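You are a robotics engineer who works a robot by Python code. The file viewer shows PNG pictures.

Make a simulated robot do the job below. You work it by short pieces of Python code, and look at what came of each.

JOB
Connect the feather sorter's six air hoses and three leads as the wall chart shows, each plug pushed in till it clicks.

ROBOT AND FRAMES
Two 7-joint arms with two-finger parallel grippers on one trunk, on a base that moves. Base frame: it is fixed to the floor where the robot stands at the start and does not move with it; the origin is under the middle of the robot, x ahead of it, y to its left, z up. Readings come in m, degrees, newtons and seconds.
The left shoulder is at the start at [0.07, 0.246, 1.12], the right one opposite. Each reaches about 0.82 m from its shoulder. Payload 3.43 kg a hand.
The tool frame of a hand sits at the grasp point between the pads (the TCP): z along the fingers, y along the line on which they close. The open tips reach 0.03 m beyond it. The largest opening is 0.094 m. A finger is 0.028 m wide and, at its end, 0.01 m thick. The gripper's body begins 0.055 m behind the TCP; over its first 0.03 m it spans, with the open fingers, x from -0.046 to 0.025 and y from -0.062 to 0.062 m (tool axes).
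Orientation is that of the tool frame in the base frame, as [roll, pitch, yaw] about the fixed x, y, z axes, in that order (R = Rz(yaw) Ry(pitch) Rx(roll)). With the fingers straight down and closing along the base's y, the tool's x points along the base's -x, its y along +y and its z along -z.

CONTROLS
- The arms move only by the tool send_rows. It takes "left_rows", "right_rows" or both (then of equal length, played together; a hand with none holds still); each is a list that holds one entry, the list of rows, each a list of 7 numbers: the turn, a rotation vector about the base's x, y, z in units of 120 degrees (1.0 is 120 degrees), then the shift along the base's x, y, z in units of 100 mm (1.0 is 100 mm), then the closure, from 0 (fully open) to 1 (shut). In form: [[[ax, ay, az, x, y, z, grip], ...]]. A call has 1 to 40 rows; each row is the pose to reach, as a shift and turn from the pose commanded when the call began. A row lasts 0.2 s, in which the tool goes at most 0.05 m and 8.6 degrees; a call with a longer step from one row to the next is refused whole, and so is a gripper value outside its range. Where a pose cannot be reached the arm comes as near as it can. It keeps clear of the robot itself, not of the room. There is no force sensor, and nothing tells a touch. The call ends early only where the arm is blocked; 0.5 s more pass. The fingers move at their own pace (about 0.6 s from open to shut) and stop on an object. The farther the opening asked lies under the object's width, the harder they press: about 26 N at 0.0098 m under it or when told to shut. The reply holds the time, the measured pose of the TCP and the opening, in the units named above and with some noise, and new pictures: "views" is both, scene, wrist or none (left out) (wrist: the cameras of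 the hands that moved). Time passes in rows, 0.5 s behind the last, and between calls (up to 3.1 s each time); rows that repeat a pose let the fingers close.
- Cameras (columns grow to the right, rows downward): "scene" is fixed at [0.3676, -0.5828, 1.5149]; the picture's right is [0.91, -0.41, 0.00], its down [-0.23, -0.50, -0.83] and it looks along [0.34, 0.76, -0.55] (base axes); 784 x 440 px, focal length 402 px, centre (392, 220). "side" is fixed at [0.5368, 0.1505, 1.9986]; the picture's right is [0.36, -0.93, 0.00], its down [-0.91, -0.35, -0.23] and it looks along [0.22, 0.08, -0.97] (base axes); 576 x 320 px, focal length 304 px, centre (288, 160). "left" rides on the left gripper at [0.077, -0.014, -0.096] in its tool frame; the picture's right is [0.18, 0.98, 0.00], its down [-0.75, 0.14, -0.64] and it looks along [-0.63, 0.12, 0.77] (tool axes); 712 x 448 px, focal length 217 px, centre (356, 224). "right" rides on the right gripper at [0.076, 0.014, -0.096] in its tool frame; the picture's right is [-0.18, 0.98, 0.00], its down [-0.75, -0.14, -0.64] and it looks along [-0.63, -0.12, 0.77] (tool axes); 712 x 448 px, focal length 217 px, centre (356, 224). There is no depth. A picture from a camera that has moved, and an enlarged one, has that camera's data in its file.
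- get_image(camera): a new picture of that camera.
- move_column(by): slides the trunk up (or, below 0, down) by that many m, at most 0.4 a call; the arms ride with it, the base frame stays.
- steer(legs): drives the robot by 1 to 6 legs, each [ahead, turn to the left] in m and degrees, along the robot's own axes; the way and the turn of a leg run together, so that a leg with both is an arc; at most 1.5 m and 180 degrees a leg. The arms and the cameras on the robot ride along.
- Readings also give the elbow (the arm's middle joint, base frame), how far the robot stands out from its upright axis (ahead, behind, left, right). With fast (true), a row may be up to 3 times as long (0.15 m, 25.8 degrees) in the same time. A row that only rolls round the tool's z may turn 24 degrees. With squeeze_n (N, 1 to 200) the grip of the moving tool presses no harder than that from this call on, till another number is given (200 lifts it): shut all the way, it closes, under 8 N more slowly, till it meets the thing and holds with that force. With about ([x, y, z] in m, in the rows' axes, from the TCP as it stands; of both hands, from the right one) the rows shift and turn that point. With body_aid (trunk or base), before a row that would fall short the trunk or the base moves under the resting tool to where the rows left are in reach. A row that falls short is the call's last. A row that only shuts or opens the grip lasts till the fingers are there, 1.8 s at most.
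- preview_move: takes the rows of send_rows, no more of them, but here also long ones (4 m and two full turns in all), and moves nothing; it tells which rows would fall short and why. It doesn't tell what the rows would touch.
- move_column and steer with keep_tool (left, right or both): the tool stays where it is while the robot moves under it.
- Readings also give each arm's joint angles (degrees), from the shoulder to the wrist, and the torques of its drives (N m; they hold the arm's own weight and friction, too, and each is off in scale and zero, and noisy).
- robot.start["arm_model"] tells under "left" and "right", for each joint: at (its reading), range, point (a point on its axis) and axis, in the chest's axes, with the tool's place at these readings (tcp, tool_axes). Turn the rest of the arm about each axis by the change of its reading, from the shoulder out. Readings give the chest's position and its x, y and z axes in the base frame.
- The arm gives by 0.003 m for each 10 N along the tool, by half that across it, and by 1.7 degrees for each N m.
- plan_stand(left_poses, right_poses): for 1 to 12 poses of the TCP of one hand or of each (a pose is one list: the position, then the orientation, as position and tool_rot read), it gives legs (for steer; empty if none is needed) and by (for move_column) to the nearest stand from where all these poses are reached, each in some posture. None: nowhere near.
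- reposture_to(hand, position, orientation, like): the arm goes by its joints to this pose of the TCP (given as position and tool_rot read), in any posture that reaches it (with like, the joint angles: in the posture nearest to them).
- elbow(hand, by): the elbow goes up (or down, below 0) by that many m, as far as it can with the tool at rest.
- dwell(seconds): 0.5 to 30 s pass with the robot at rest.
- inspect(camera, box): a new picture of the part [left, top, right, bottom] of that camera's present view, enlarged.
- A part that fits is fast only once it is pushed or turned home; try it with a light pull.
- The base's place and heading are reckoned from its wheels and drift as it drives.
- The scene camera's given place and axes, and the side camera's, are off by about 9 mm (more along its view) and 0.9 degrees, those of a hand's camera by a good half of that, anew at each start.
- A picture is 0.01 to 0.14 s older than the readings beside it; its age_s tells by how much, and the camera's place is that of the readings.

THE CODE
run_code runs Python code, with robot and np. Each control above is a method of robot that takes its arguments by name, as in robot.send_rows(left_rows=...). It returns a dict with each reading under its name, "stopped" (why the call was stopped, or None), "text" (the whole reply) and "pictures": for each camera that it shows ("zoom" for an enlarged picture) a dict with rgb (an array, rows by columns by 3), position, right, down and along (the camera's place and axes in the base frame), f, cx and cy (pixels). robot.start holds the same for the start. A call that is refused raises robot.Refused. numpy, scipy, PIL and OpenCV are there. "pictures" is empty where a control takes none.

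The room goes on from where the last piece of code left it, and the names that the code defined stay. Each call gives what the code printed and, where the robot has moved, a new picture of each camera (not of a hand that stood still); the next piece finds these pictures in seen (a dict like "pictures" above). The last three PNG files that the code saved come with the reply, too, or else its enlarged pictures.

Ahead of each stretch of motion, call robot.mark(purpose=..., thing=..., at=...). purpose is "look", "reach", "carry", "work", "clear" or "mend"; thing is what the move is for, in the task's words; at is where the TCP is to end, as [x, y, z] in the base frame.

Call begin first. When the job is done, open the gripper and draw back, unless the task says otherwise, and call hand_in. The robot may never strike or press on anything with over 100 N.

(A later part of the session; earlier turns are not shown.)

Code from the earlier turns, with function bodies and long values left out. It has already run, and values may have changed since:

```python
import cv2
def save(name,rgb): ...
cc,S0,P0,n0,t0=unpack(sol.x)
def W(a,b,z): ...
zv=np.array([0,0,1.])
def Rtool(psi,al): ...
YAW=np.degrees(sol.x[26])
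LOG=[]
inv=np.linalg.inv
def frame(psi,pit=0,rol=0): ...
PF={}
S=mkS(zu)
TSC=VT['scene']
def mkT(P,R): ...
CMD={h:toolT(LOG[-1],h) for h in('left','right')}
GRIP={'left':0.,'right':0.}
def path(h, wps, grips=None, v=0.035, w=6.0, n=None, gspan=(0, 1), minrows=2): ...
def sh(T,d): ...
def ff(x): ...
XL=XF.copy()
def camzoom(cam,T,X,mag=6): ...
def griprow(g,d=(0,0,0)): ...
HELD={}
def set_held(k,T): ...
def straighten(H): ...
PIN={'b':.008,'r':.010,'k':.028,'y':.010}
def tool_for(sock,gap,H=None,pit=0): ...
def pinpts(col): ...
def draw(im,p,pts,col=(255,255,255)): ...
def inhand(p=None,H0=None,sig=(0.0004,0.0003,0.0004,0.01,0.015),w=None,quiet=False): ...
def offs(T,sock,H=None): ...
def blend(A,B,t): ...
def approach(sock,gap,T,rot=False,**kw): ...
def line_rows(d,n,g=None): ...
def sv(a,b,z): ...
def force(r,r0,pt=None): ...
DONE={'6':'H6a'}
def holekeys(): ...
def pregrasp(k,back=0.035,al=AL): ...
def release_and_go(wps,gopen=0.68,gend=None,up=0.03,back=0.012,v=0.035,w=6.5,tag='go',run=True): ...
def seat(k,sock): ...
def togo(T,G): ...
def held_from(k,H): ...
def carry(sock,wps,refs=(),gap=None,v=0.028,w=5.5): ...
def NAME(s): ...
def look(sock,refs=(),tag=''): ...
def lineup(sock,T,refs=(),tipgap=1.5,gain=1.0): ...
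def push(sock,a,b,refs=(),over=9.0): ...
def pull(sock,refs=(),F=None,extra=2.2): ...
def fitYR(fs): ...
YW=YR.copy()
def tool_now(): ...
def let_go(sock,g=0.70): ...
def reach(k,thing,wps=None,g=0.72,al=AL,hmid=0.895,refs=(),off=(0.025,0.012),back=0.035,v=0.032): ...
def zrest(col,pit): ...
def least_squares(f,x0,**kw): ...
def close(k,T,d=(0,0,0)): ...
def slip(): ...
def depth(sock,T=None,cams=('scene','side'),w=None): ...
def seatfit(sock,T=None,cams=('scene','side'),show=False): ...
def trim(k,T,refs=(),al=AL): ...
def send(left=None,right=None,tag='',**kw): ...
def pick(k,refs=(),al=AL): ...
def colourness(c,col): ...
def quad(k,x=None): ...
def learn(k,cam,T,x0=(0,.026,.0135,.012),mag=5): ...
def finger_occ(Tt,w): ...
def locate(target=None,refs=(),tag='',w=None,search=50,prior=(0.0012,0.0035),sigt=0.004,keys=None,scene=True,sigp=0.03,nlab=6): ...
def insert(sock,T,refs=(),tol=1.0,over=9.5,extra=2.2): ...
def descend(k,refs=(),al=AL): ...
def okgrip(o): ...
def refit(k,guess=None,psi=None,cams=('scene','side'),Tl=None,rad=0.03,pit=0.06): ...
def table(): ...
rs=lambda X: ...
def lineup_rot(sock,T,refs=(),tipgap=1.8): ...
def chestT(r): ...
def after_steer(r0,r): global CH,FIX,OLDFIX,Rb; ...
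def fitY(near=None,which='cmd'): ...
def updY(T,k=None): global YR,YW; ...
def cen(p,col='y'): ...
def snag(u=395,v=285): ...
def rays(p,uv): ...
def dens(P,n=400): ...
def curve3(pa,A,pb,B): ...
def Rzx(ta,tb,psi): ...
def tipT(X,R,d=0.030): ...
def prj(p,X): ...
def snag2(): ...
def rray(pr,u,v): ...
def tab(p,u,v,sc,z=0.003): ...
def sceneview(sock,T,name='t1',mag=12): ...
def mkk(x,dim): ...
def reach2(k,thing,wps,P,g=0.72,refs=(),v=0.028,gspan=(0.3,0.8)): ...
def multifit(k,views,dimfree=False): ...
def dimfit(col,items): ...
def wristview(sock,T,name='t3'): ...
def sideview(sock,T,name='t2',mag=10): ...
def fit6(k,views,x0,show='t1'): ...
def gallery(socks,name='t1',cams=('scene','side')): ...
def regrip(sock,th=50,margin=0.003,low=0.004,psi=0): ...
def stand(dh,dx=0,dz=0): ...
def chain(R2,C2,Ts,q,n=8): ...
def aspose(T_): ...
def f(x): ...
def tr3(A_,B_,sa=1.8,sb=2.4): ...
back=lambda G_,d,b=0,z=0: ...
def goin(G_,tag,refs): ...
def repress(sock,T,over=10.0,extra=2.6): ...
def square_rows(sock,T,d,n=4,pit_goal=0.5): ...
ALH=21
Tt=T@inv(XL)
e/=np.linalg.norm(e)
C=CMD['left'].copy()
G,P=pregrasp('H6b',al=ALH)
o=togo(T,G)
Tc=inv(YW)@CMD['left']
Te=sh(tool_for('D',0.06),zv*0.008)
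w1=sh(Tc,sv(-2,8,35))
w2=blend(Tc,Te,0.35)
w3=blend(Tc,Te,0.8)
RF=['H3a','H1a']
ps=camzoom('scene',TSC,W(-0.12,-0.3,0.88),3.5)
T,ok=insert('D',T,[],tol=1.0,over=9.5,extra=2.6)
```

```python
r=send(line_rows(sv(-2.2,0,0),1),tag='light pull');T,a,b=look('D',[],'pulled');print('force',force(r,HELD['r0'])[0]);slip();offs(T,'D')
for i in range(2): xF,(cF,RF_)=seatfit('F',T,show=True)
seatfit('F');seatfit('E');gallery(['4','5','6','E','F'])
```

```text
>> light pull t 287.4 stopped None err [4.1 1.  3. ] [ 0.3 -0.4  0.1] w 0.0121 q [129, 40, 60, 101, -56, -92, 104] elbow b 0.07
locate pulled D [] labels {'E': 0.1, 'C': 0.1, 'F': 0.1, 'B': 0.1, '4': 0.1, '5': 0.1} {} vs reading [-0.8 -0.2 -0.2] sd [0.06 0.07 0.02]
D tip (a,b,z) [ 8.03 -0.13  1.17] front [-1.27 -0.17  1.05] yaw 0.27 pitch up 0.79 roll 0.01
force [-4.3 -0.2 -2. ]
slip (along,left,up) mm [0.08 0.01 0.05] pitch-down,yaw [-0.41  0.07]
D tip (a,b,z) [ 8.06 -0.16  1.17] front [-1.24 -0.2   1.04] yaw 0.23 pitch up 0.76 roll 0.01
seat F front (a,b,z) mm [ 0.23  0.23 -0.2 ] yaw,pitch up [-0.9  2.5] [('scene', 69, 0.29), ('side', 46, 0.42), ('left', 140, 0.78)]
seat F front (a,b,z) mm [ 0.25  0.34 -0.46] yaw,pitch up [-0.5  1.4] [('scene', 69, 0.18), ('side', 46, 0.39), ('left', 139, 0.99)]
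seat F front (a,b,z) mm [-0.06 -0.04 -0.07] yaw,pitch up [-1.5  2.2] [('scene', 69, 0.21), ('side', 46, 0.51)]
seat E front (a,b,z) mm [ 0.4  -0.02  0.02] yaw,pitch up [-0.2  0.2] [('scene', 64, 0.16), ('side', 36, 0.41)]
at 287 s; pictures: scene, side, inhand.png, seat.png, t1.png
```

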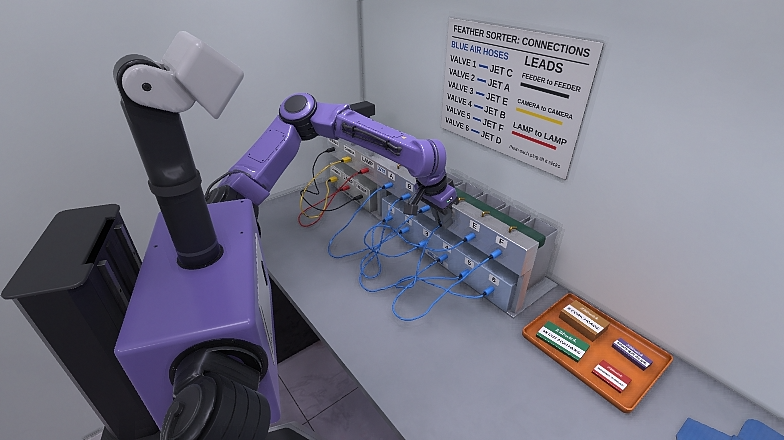

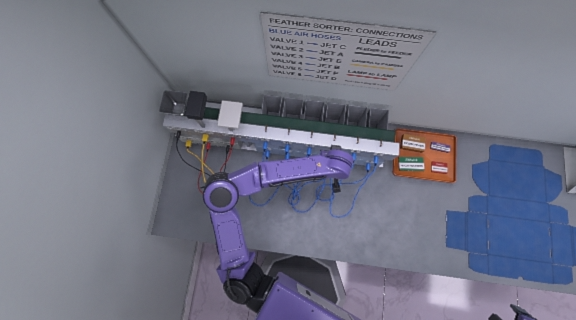

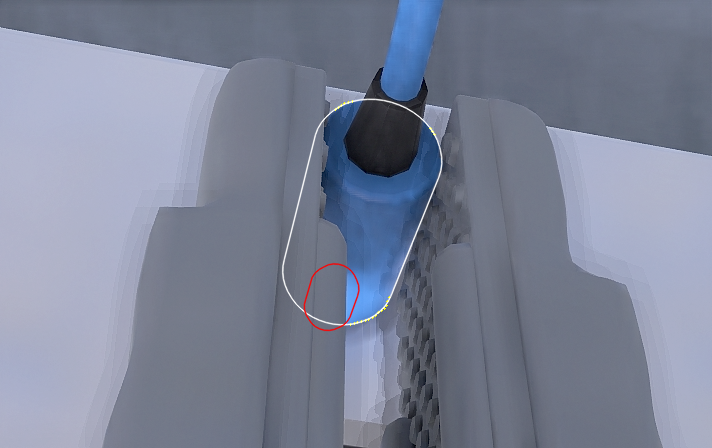

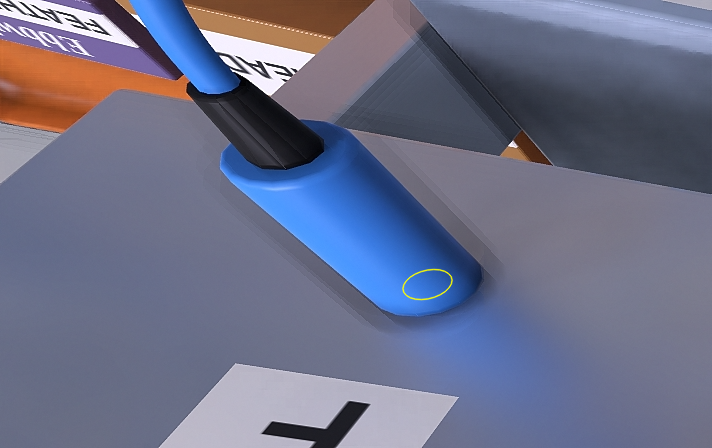

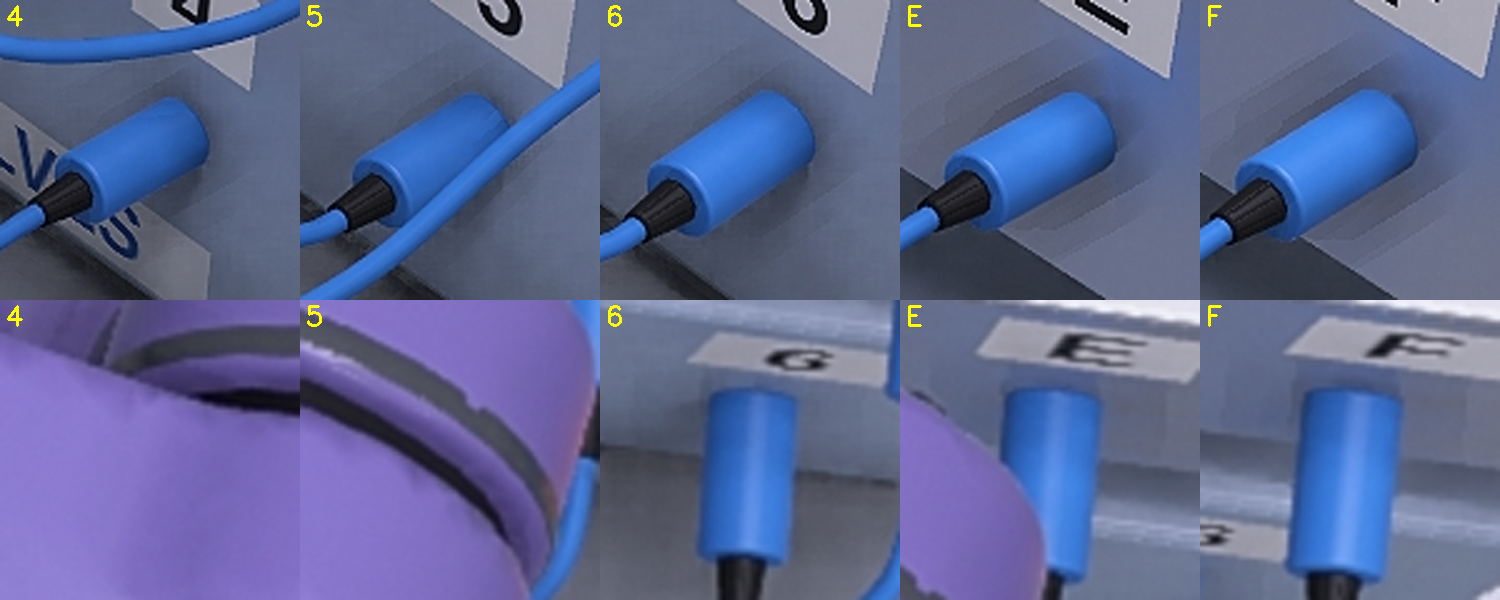

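```python
let_go('D',0.72)
PF['H5b']=np.r_[S['F']+sv(-13.1,0.3,-0.55),np.radians(YAW-1.2),np.radians(2.2)]
GF=sh(regrip('F',th=24,margin=0.003,low=0.0),sv(0,0.2,0))
print((inv(GF)@np.r_[PF['H5b'][:3],1])[:3]*1000)
Tc=inv(YW)@CMD['left']
wps=[sh(Tc,sv(-12,0,27)),sh(back(GF,0.035),sv(0,45,8)),back(GF,0.035),back(GF,0.022)]
rows=path('left',[YW@T_ for T_ in wps],v=0.03)
t=robot.preview_move(left_rows=[rows.tolist()])['text'];print(t,len(rows));assert t.startswith('every')
robot.mark(purpose='mend',thing='air hose plug in jet F',at=[float(x) for x in (YW@GF)[:3,3]])
send(rows,tag='pre F');T=locate(None,['H5b','H3a'],'pre F');togo(T,GF);seatfit('D',T)
save('t3',camzoom('left',T,PF['H5b'][:3],3)['rgb'])
```

```text
>> open t 288.2 stopped None err [ 1.6 -0.4  2.5] [ 0.4 -0.1  0.2] w 0.0264 q [129, 40, 60, 101, -55, -92, 104] elbow b 0.07
[-2.2334  0.1    31.5964]
every row is in reach 9
>> pre F t 290.4 stopped None err [ 2.6 -0.6  2. ] [0.2 0.1 0.1] w 0.0264 q [122, 10, 65, 72, -49, -94, 107] elbow b -0.09
locate pre F [] labels {'F': 0.1, 'E': 0.1, 'D': 0.1, '6': 0.1, '5': 0.1, 'C': 0.1} {'H5b': (139, 0.9), 'H3a': (135, 1.1)} vs reading [-0.7 -0.1  0.1] sd [0.09 0.14 0.11]
to go fwd,left,up [  7.55   1.11 -20.29] yaw 0.0
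seat D front (a,b,z) mm [ 0.54 -0.18  0.11] yaw,pitch up [-1.1  2.1] [('scene', 61, 0.14), ('side', 45, 0.43), ('left', 141, 0.18)]
at 290 s; pictures: scene, left, side, t3.png
```

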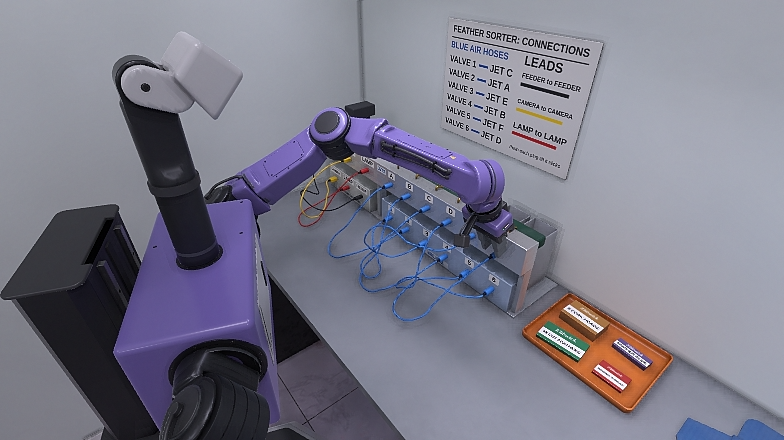

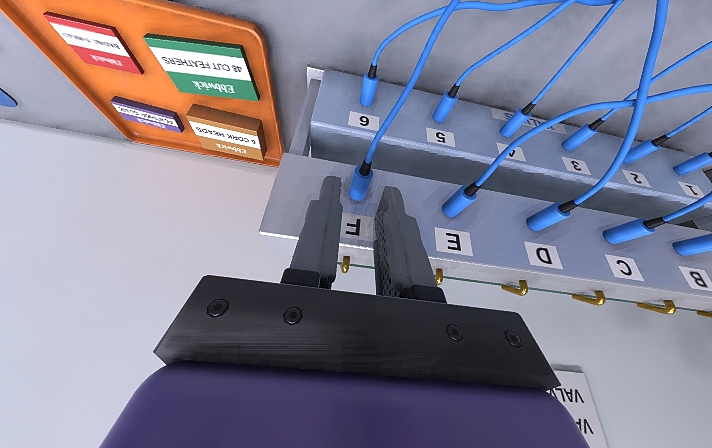

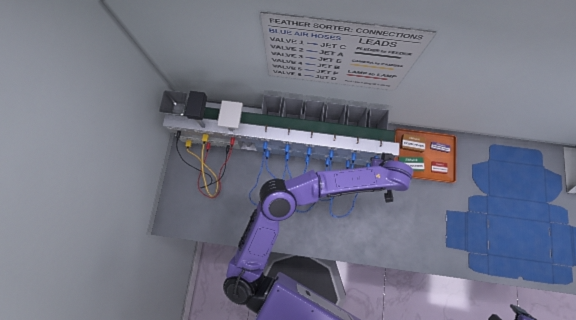

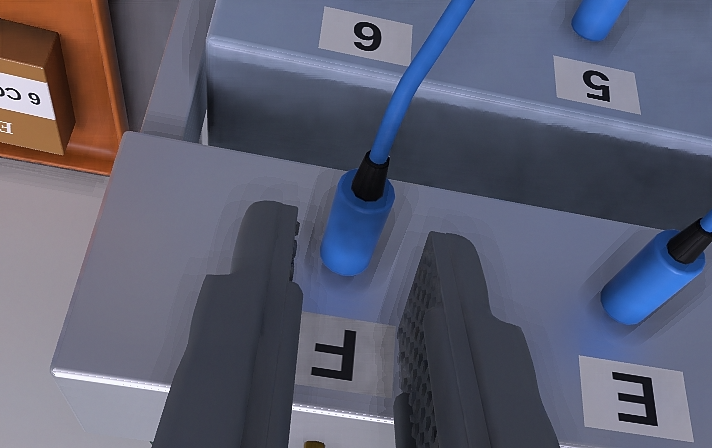

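```python
GF=sh(GF,sv(0,0,-1.8));Tt=T@inv(XL)
C=CMD['left'].copy();C[:3,3]+=GF[:3,3]-Tt[:3,3]-n0*0.0004
send(path('left',[C],v=0.016),tag='at F');T=locate(None,['H3a'],'at F');o=togo(T,GF)
if abs(o[1])<1.6 and -1.5<o[0]<2.2 and abs(o[2])<2:
    d=sv(0,o[1] if abs(o[1])>0.6 else 0,0)
    H=inv(sh(T@inv(XL),d))@mkT(PF['H5b'][:3],frame(np.radians(YAW-0.4),np.radians(2.0)))
    send(np.vstack([griprow(GRIP['left'],d),griprow(1.0,d)]) if d.any() else griprow(1.0),tag='close H5b');HELD.update(k='H5b',col='b',T=H,r0=LOG[-1])
    T=locate(None,[],'closed F');a,b=offs(T,'F');b00=b
    robot.mark(purpose='mend',thing=NAME('F')+', pressed home again',at=[float(x) for x in CMD['left'][:3,3]])
    r=send(square_rows('F',T,10.0,pit_goal=1.0),tag='push');T=locate(None,[],'pushed F');a,b=offs(T,'F');print('force',force(r,HELD['r0'])[0],'travel',b[0]-b00[0])
    r=send(line_rows(sv(-12.2,0,0),3),tag='light pull');T=locate(None,[],'pulled F');a,b=offs(T,'F');print('force',force(r,HELD['r0'])[0])
save('t3',camzoom('left',T,PF['H5b'][:3],3)['rgb'])
```

```text
>> at F t 291.3 stopped None err [-0.1 -1.1  2. ] [ 0.2  0.1 -0. ] w 0.0264 q [121, 10, 63, 73, -51, -91, 106] elbow b -0.08
locate at F [] labels {'F': 0.5, 'E': 0.2, 'D': 0.1, '6': 0.1, '5': 0.1, '4': 0.1} {'H3a': (137, 1.3)} vs reading [ 0.6 -0.5  0.7] sd [0.11 0.13 0.09]
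to go fwd,left,up [ 2.34  0.07 -0.58] yaw 0.1
at 291 s; pictures: scene, left, side, t3.png
```

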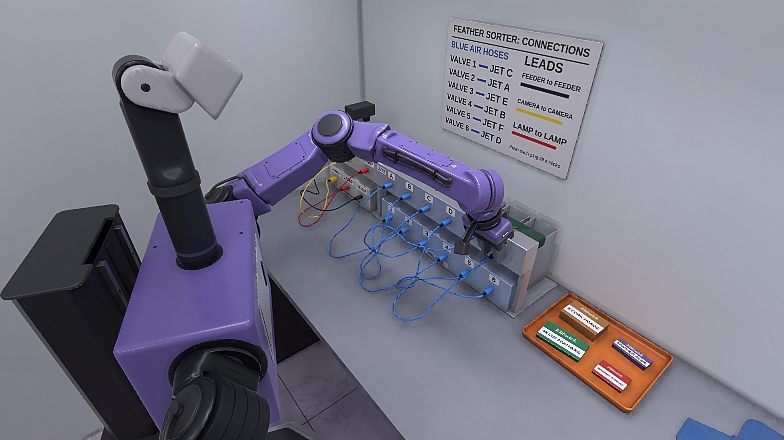

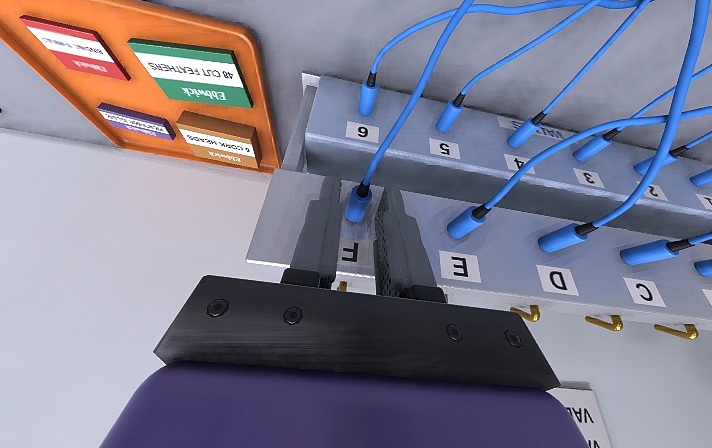

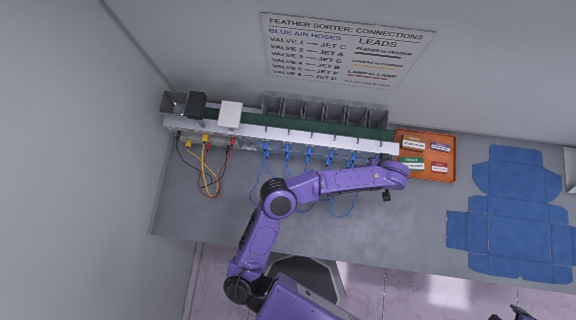

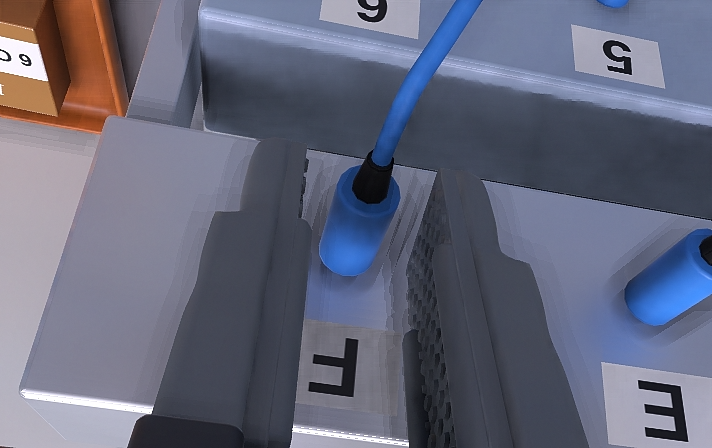

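```python
d=sv(1.5,0,-0.9)
H=inv(sh(T@inv(XL),d))@mkT(PF['H5b'][:3],frame(np.radians(YAW-0.4),np.radians(2.0)))
send(np.vstack([griprow(GRIP['left'],d),griprow(1.0,d)]),tag='close H5b');HELD.update(k='H5b',col='b',T=H,r0=LOG[-1])
T=locate(None,[],'closed F');HELD['T']=inv(T@inv(XL))@mkT(PF['H5b'][:3],frame(np.radians(YAW-0.4),np.radians(2.0)));print(HELD['T'][:3,3]*1000);a,b=offs(T,'F');b00=b
robot.mark(purpose='mend',thing=NAME('F')+', pressed home again',at=[float(x) for x in CMD['left'][:3,3]])
r=send(square_rows('F',T,10.0,pit_goal=1.0),tag='push');T=locate(None,[],'pushed F');a,b=offs(T,'F');print('force',force(r,HELD['r0'])[0],'travel',b[0]-b00[0])
r=send(line_rows(sv(-12.4,0,0),3),tag='light pull');T=locate(None,[],'pulled F');a,b=offs(T,'F');print('force',force(r,HELD['r0'])[0])
save('t3',camzoom('left',T,PF['H5b'][:3],3)['rgb'])
```

```text
>> close H5b t 291.9 stopped None err [-0.3 -0.9  2.1] [ 0.2  0.1 -0. ] w 0.0125 q [121, 10, 63, 73, -51, -91, 106] elbow b -0.09
locate closed F [] labels {'E': 0.1, 'D': 0.1, '6': 0.1, '5': 0.1, '4': 0.1, 'C': 0.1} {} vs reading [ 0.4 -0.6  0.2] sd [0.07 0.14 0.09]
[-4.2478  0.0658 29.875 ]
F tip (a,b,z) [9.29 0.14 0.23] front [-0.01  0.21 -0.09] yaw -0.4 pitch up 2.0 roll 0.0
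>> push t 293.1 stopped None err [-8.9 -4.1  4.6] [0.  1.2 0. ] w 0.0124 q [119, 9, 65, 70, -50, -94, 105] elbow b -0.09
locate pushed F [] labels {'E': 0.1, 'D': 0.1, '6': 0.1, '5': 0.1, '4': 0.1, 'C': 0.1} {} vs reading [ 0.4  0.5 -1.5] sd [0.07 0.14 0.1 ]
F tip (a,b,z) [ 9.69 -0.06  0.31] front [ 0.39 -0.05  0.32] yaw -0.03 pitch up -0.05 roll 0.16
force [21.9 -3.5 -0.3] travel 0.39175384412819025
>> light pull t 294.0 stopped None err [ 1.7 -0.5  2.5] [ 0.1 -0.2  0. ] w 0.0124 q [120, 10, 64, 73, -51, -92, 107] elbow b -0.09
locate pulled F [] labels {'E': 0.1, 'D': 0.1, '6': 0.1, '5': 0.1, '4': 0.1, 'C': 0.1} {} vs reading [ 0.9 -0.4  0. ] sd [0.07 0.14 0.09]
F tip (a,b,z) [9.59 0.02 0.56] front [0.29 0.02 0.35] yaw -0.02 pitch up 1.25 roll -0.2
force [-2.7  2.6 -0.9]
at 294 s; pictures: scene, left, side, t3.png
```

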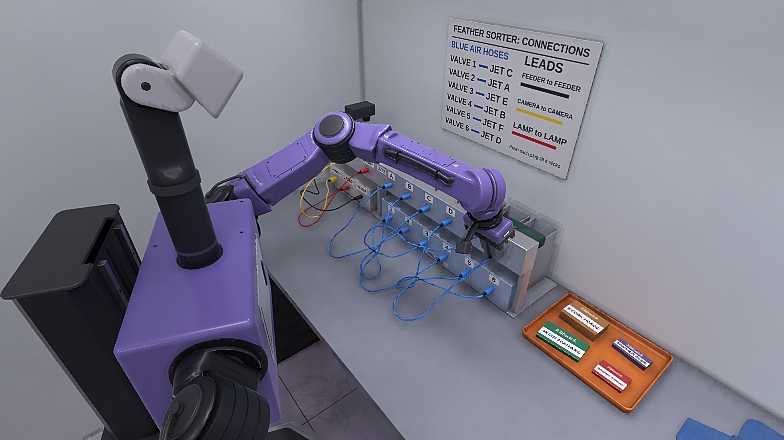

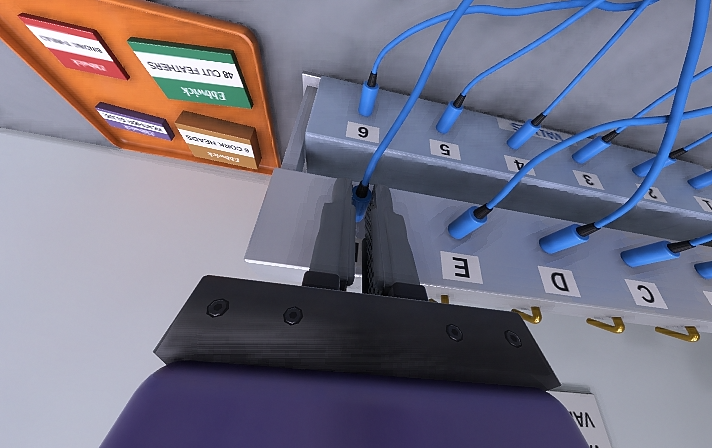

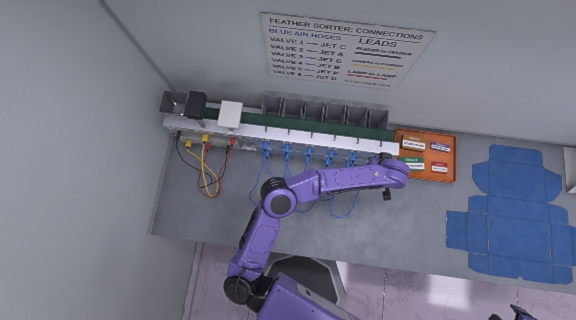

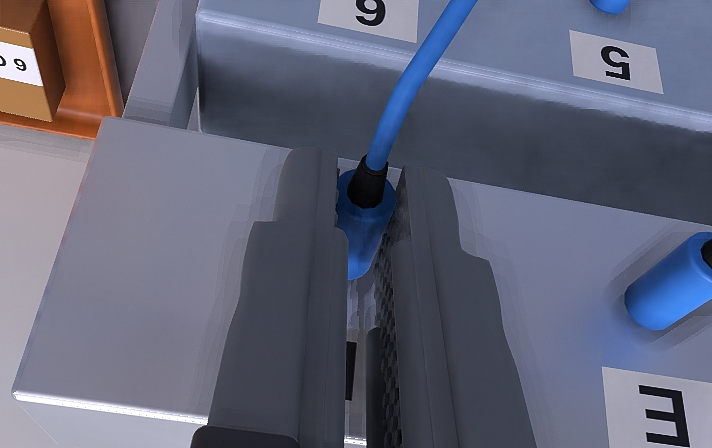

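```python
let_go('F',0.72)
Tc=inv(YW)@CMD['left'];END=mkT(W(-0.21,-0.27,1.09),Rtool(YAW-5,35))
w2=blend(Tc,END,0.4);w2[:3,3]=W(-0.10,-0.37,1.05)
rows=path('left',[YW@sh(Tc,sv(-14,0,28)),YW@w2,YW@END],grips=0.0,gspan=(0.4,1.0),v=0.036)
t=robot.preview_move(left_rows=[rows.tolist()])['text'];print(t,len(rows));assert t.startswith('every')
robot.mark(purpose='clear',thing='air hose plug in jet F',at=[float(x) for x in (YW@END)[:3,3]])
send(rows,tag='draw back');T=locate(None,[],'end',nlab=12)
for s_ in list('123456ABCDEF')+['lC','lL','lF','uF','uC','uL']: seatfit(s_,T if s_ in'23456BCDEF' else None)
gallery(list('12345'),'t1');gallery(list('6ABCD'),'t2');gallery(['E','F','lF','lC','uC'],'t3')
```

```text
>> open t 294.8 stopped None err [1.8 0.6 3. ] [ 0.1 -0.2 -0.1] w 0.0265 q [120, 10, 64, 73, -52, -92, 107] elbow b -0.08
every row is in reach 9
>> draw back t 297.0 stopped None err [1.4 0.9 1.8] [ 0.2 -0.5 -0.2] w 0.094 q [155, 35, 69, 124, -41, -101, 127] elbow b 0.07
locate end [] labels {'D': 0.1, 'E': 0.1, 'C': 0.1, 'B': 0.1, '4': 0.1, '5': 0.1, '3': 0.1, '6': 0.1, 'A': 0.1, '2': 0.1, '1': 0.1, 'uL': 0.1} {} vs reading [-1.  -0.2 -0.1] sd [0.29 0.4  0.25]
seat 1 front (a,b,z) mm [ 0.4  -0.   -0.03] yaw,pitch up [-0.   1.3] [('scene', 44, 0.2), ('side', 41, 0.21)]
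seat 2 front (a,b,z) mm [0.38 0.03 0.16] yaw,pitch up [ 0.3 -0.7] [('scene', 30, 0.15), ('side', 37, 0.31), ('left', 50, 0.22)]
seat 3 front (a,b,z) mm [ 0.43 -0.12 -0.01] yaw,pitch up [-0.8  2.5] [('scene', 42, 0.11), ('side', 34, 0.39), ('left', 53, 0.31)]
seat 4 front (a,b,z) mm [ 0.5  -0.08  0.13] yaw,pitch up [-0.7  1.5] [('scene', 58, 0.2), ('side', 40, 0.34), ('left', 39, 0.42)]
seat 5 front (a,b,z) mm [ 1.13 -0.33 -0.87] yaw,pitch up [-0.5 -2.2] [('scene', 48, 0.44), ('side', 40, 0.24), ('left', 60, 0.33)]
seat 6 front (a,b,z) mm [ 0.55 -0.14  0.04] yaw,pitch up [0.1 0.1] [('scene', 64, 0.16), ('side', 41, 0.15), ('left', 56, 0.12)]
seat A front (a,b,z) mm [ 0.8  -0.03 -0.03] yaw,pitch up [-0.   2.7] [('scene', 7, 0.79), ('side', 44, 0.51)]
seat B front (a,b,z) mm [ 0.38 -0.04  0.17] yaw,pitch up [-0.6  0.6] [('scene', 57, 0.14), ('side', 44, 0.46), ('left', 65, 0.15)]
seat C front (a,b,z) mm [0.52 0.04 0.11] yaw,pitch up [-0.6  1.3] [('scene', 58, 0.25), ('side', 45, 0.42), ('left', 59, 0.28)]
seat D front (a,b,z) mm [ 0.38 -0.03  0.08] yaw,pitch up [-0.3  1.7] [('scene', 62, 0.21), ('side', 45, 0.47), ('left', 56, 0.24)]
seat E front (a,b,z) mm [ 0.37 -0.01  0.17] yaw,pitch up [0.1 0.6] [('scene', 64, 0.2), ('side', 45, 0.5), ('left', 56, 0.3)]
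seat F front (a,b,z) mm [ 0.27 -0.17  0.04] yaw,pitch up [-0.2  0.6] [('scene', 68, 0.23), ('side', 46, 0.45), ('left', 32, 0.38)]
seat lC front (a,b,z) mm [-0.42  0.12  0.31] yaw,pitch up [-1.  -0.8] [('scene', 47, 0.12), ('side', 46, 0.17)]
seat lL front (a,b,z) mm [-1.07 -0.09  0.04] yaw,pitch up [  2.7 -17.1] [('scene', 3, 0.57), ('side', 39, 0.55)]
seat lF front (a,b,z) mm [1.05 0.07 0.06] yaw,pitch up [-0.3  0.2] [('scene', 32, 0.16), ('side', 40, 0.33)]
seat uF front (a,b,z) mm [3.35 0.05 0.14] yaw,pitch up [-0.1 -0.1] [('scene', 2, 2.62), ('side', 41, 0.21)]
seat uC front (a,b,z) mm [-1.02  0.1   0.03] yaw,pitch up [-1.2 -0.3] [('scene', 0, None), ('side', 51, 0.33)]
seat uL front (a,b,z) mm [-0.25  0.05  0.01] yaw,pitch up [-0.3 -0.1] [('scene', 0, None), ('side', 44, 0.19)]
at 297 s; pictures: scene, left, side, t1.png, t2.png, t3.png
```

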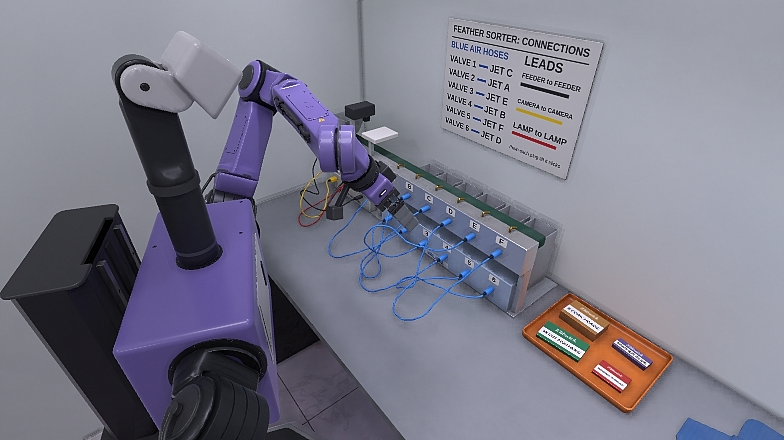

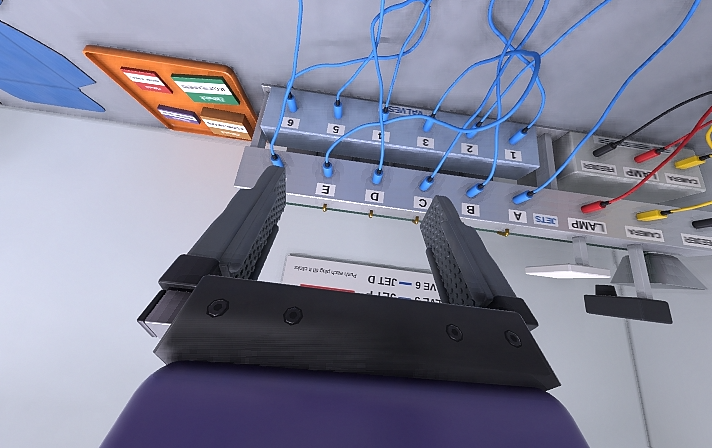

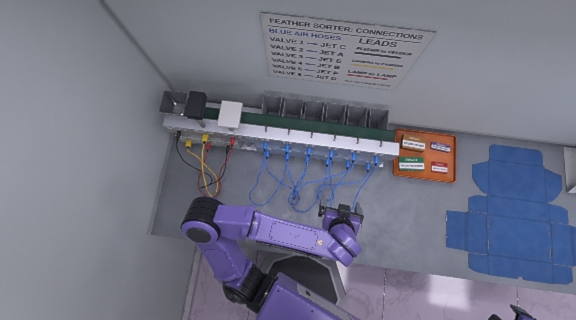

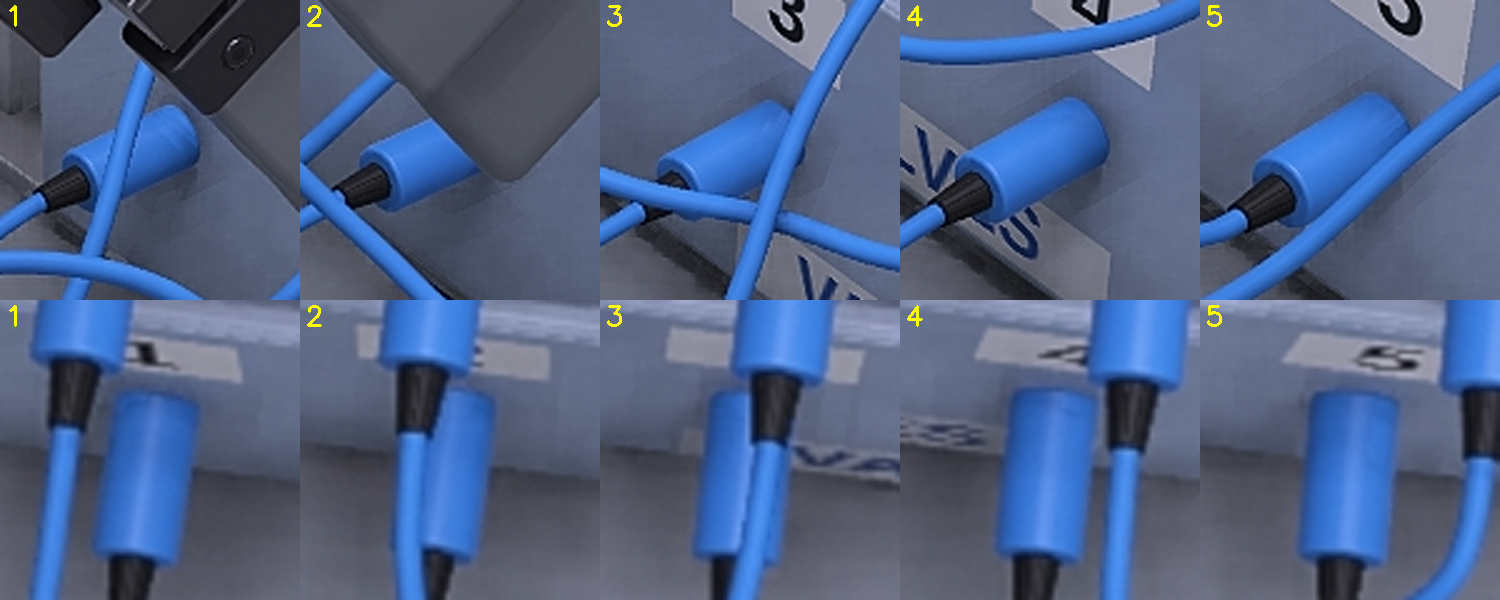

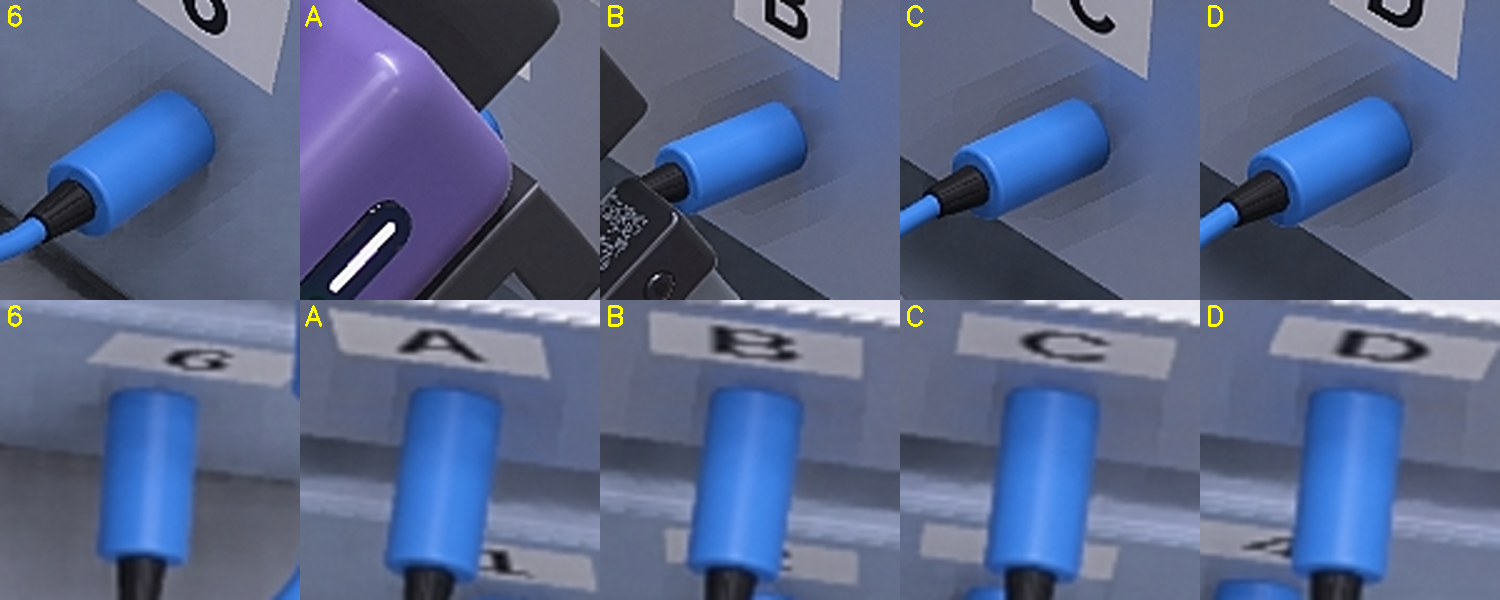

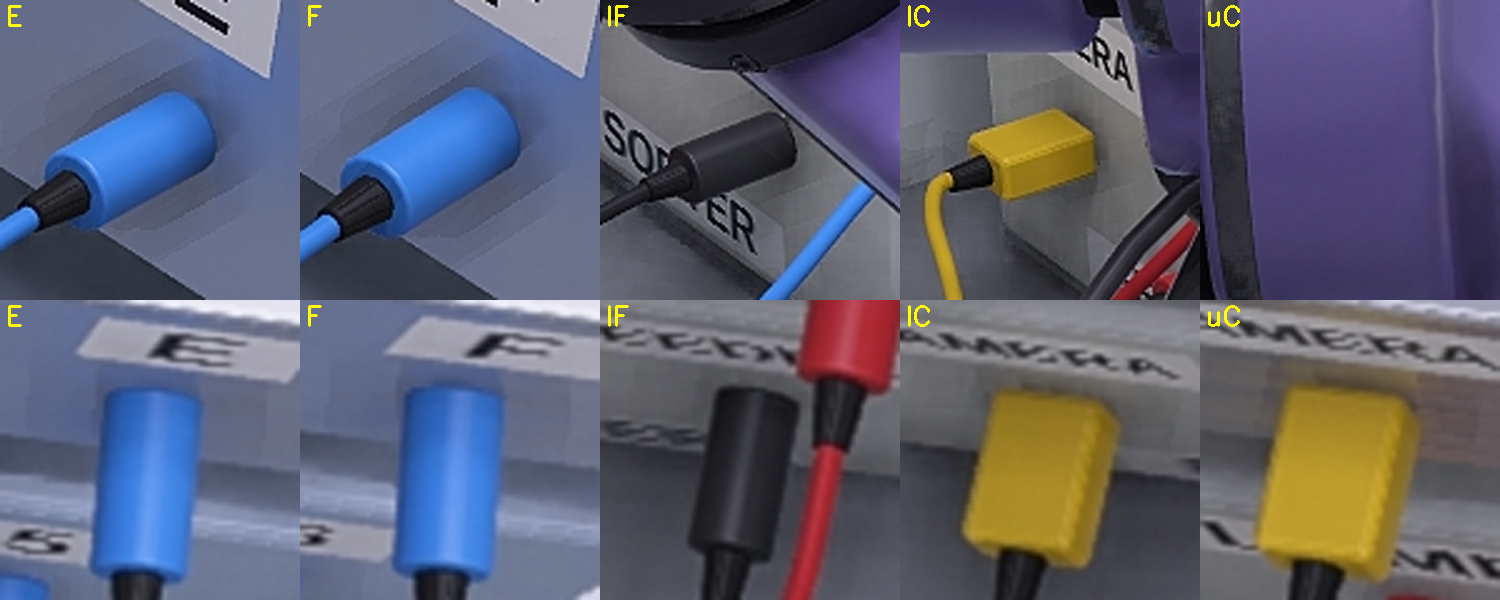

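```python
from PIL import Image
r1=robot.get_image(camera="scene"); r2=robot.get_image(camera="side")
print(r1["text"][:1500])
Image.fromarray(r1["pictures"]["scene"]["rgb"]).resize((1568,880),Image.LANCZOS).save("final_scene.png")
Image.fromarray(r2["pictures"]["side"]["rgb"]).resize((1152,640),Image.LANCZOS).save("final_side.png")
try:
    print(DONE)
except Exception as e: print(e)
```

```text
taken
{'6': 'H6a', '5': 'H5a', 'F': 'H5b', '4': 'H4b', '3': 'H3b', '2': 'H2b', '1': 'H1b', 'A': 'H2a', 'E': 'H3a', 'B': 'H4a', 'C': 'H1a', 'lC': 'Y2', 'lL': 'R1', 'lF': 'K1', 'uF': 'K2', 'uL': 'R2', 'uC': 'Y1', 'D': 'H6b'}
at 297 s; pictures: final_scene.png, final_side.png
```

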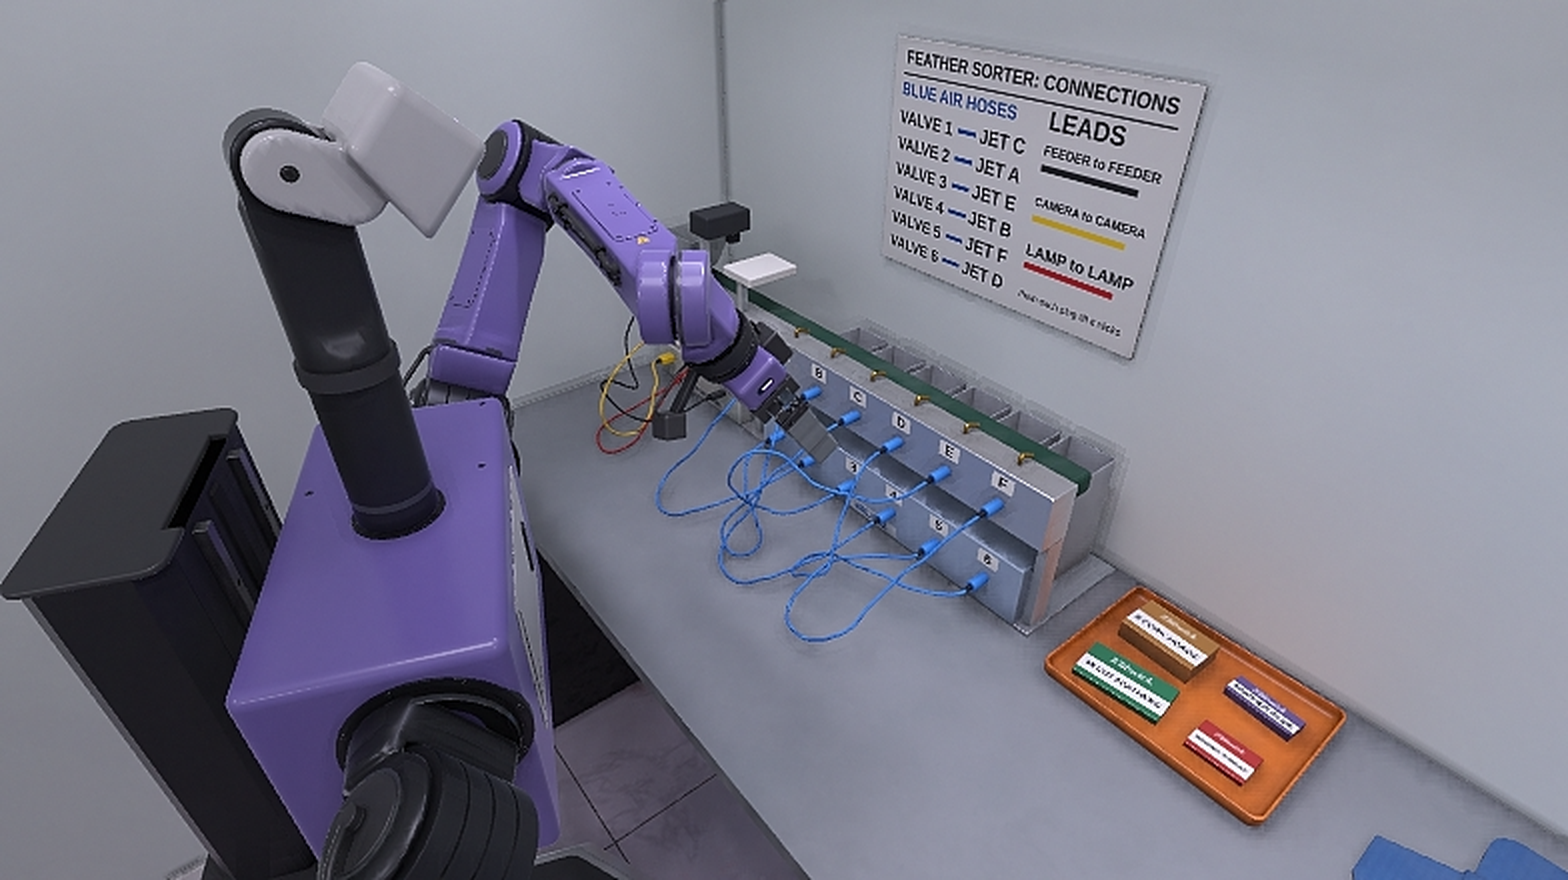

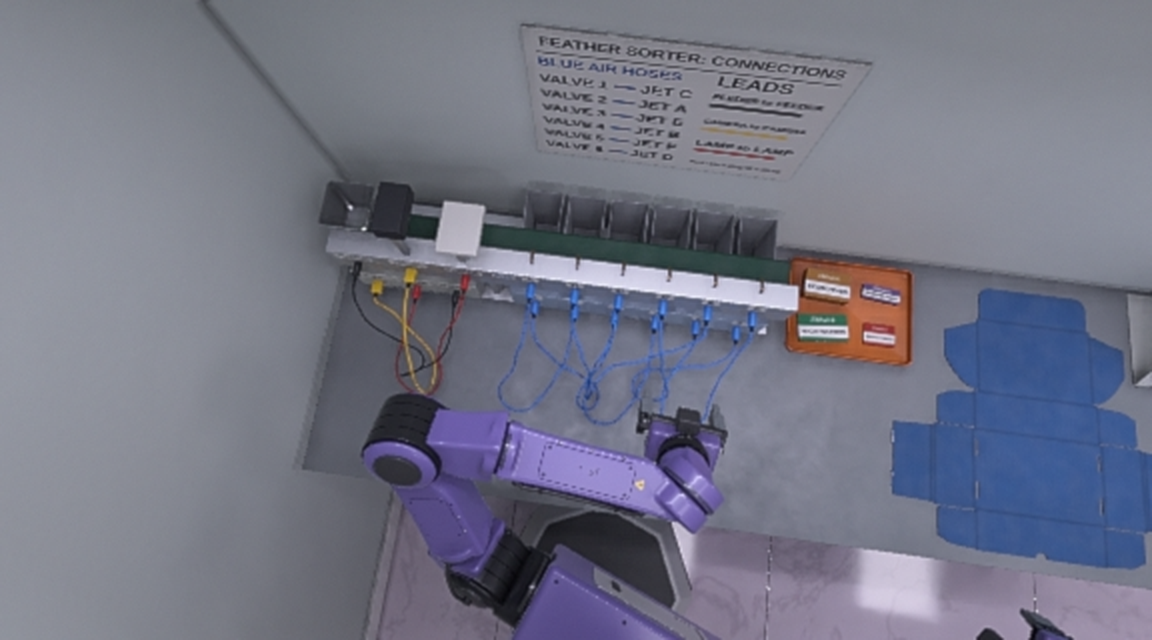

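Request:
hand_in()

```text
Handed in.
```

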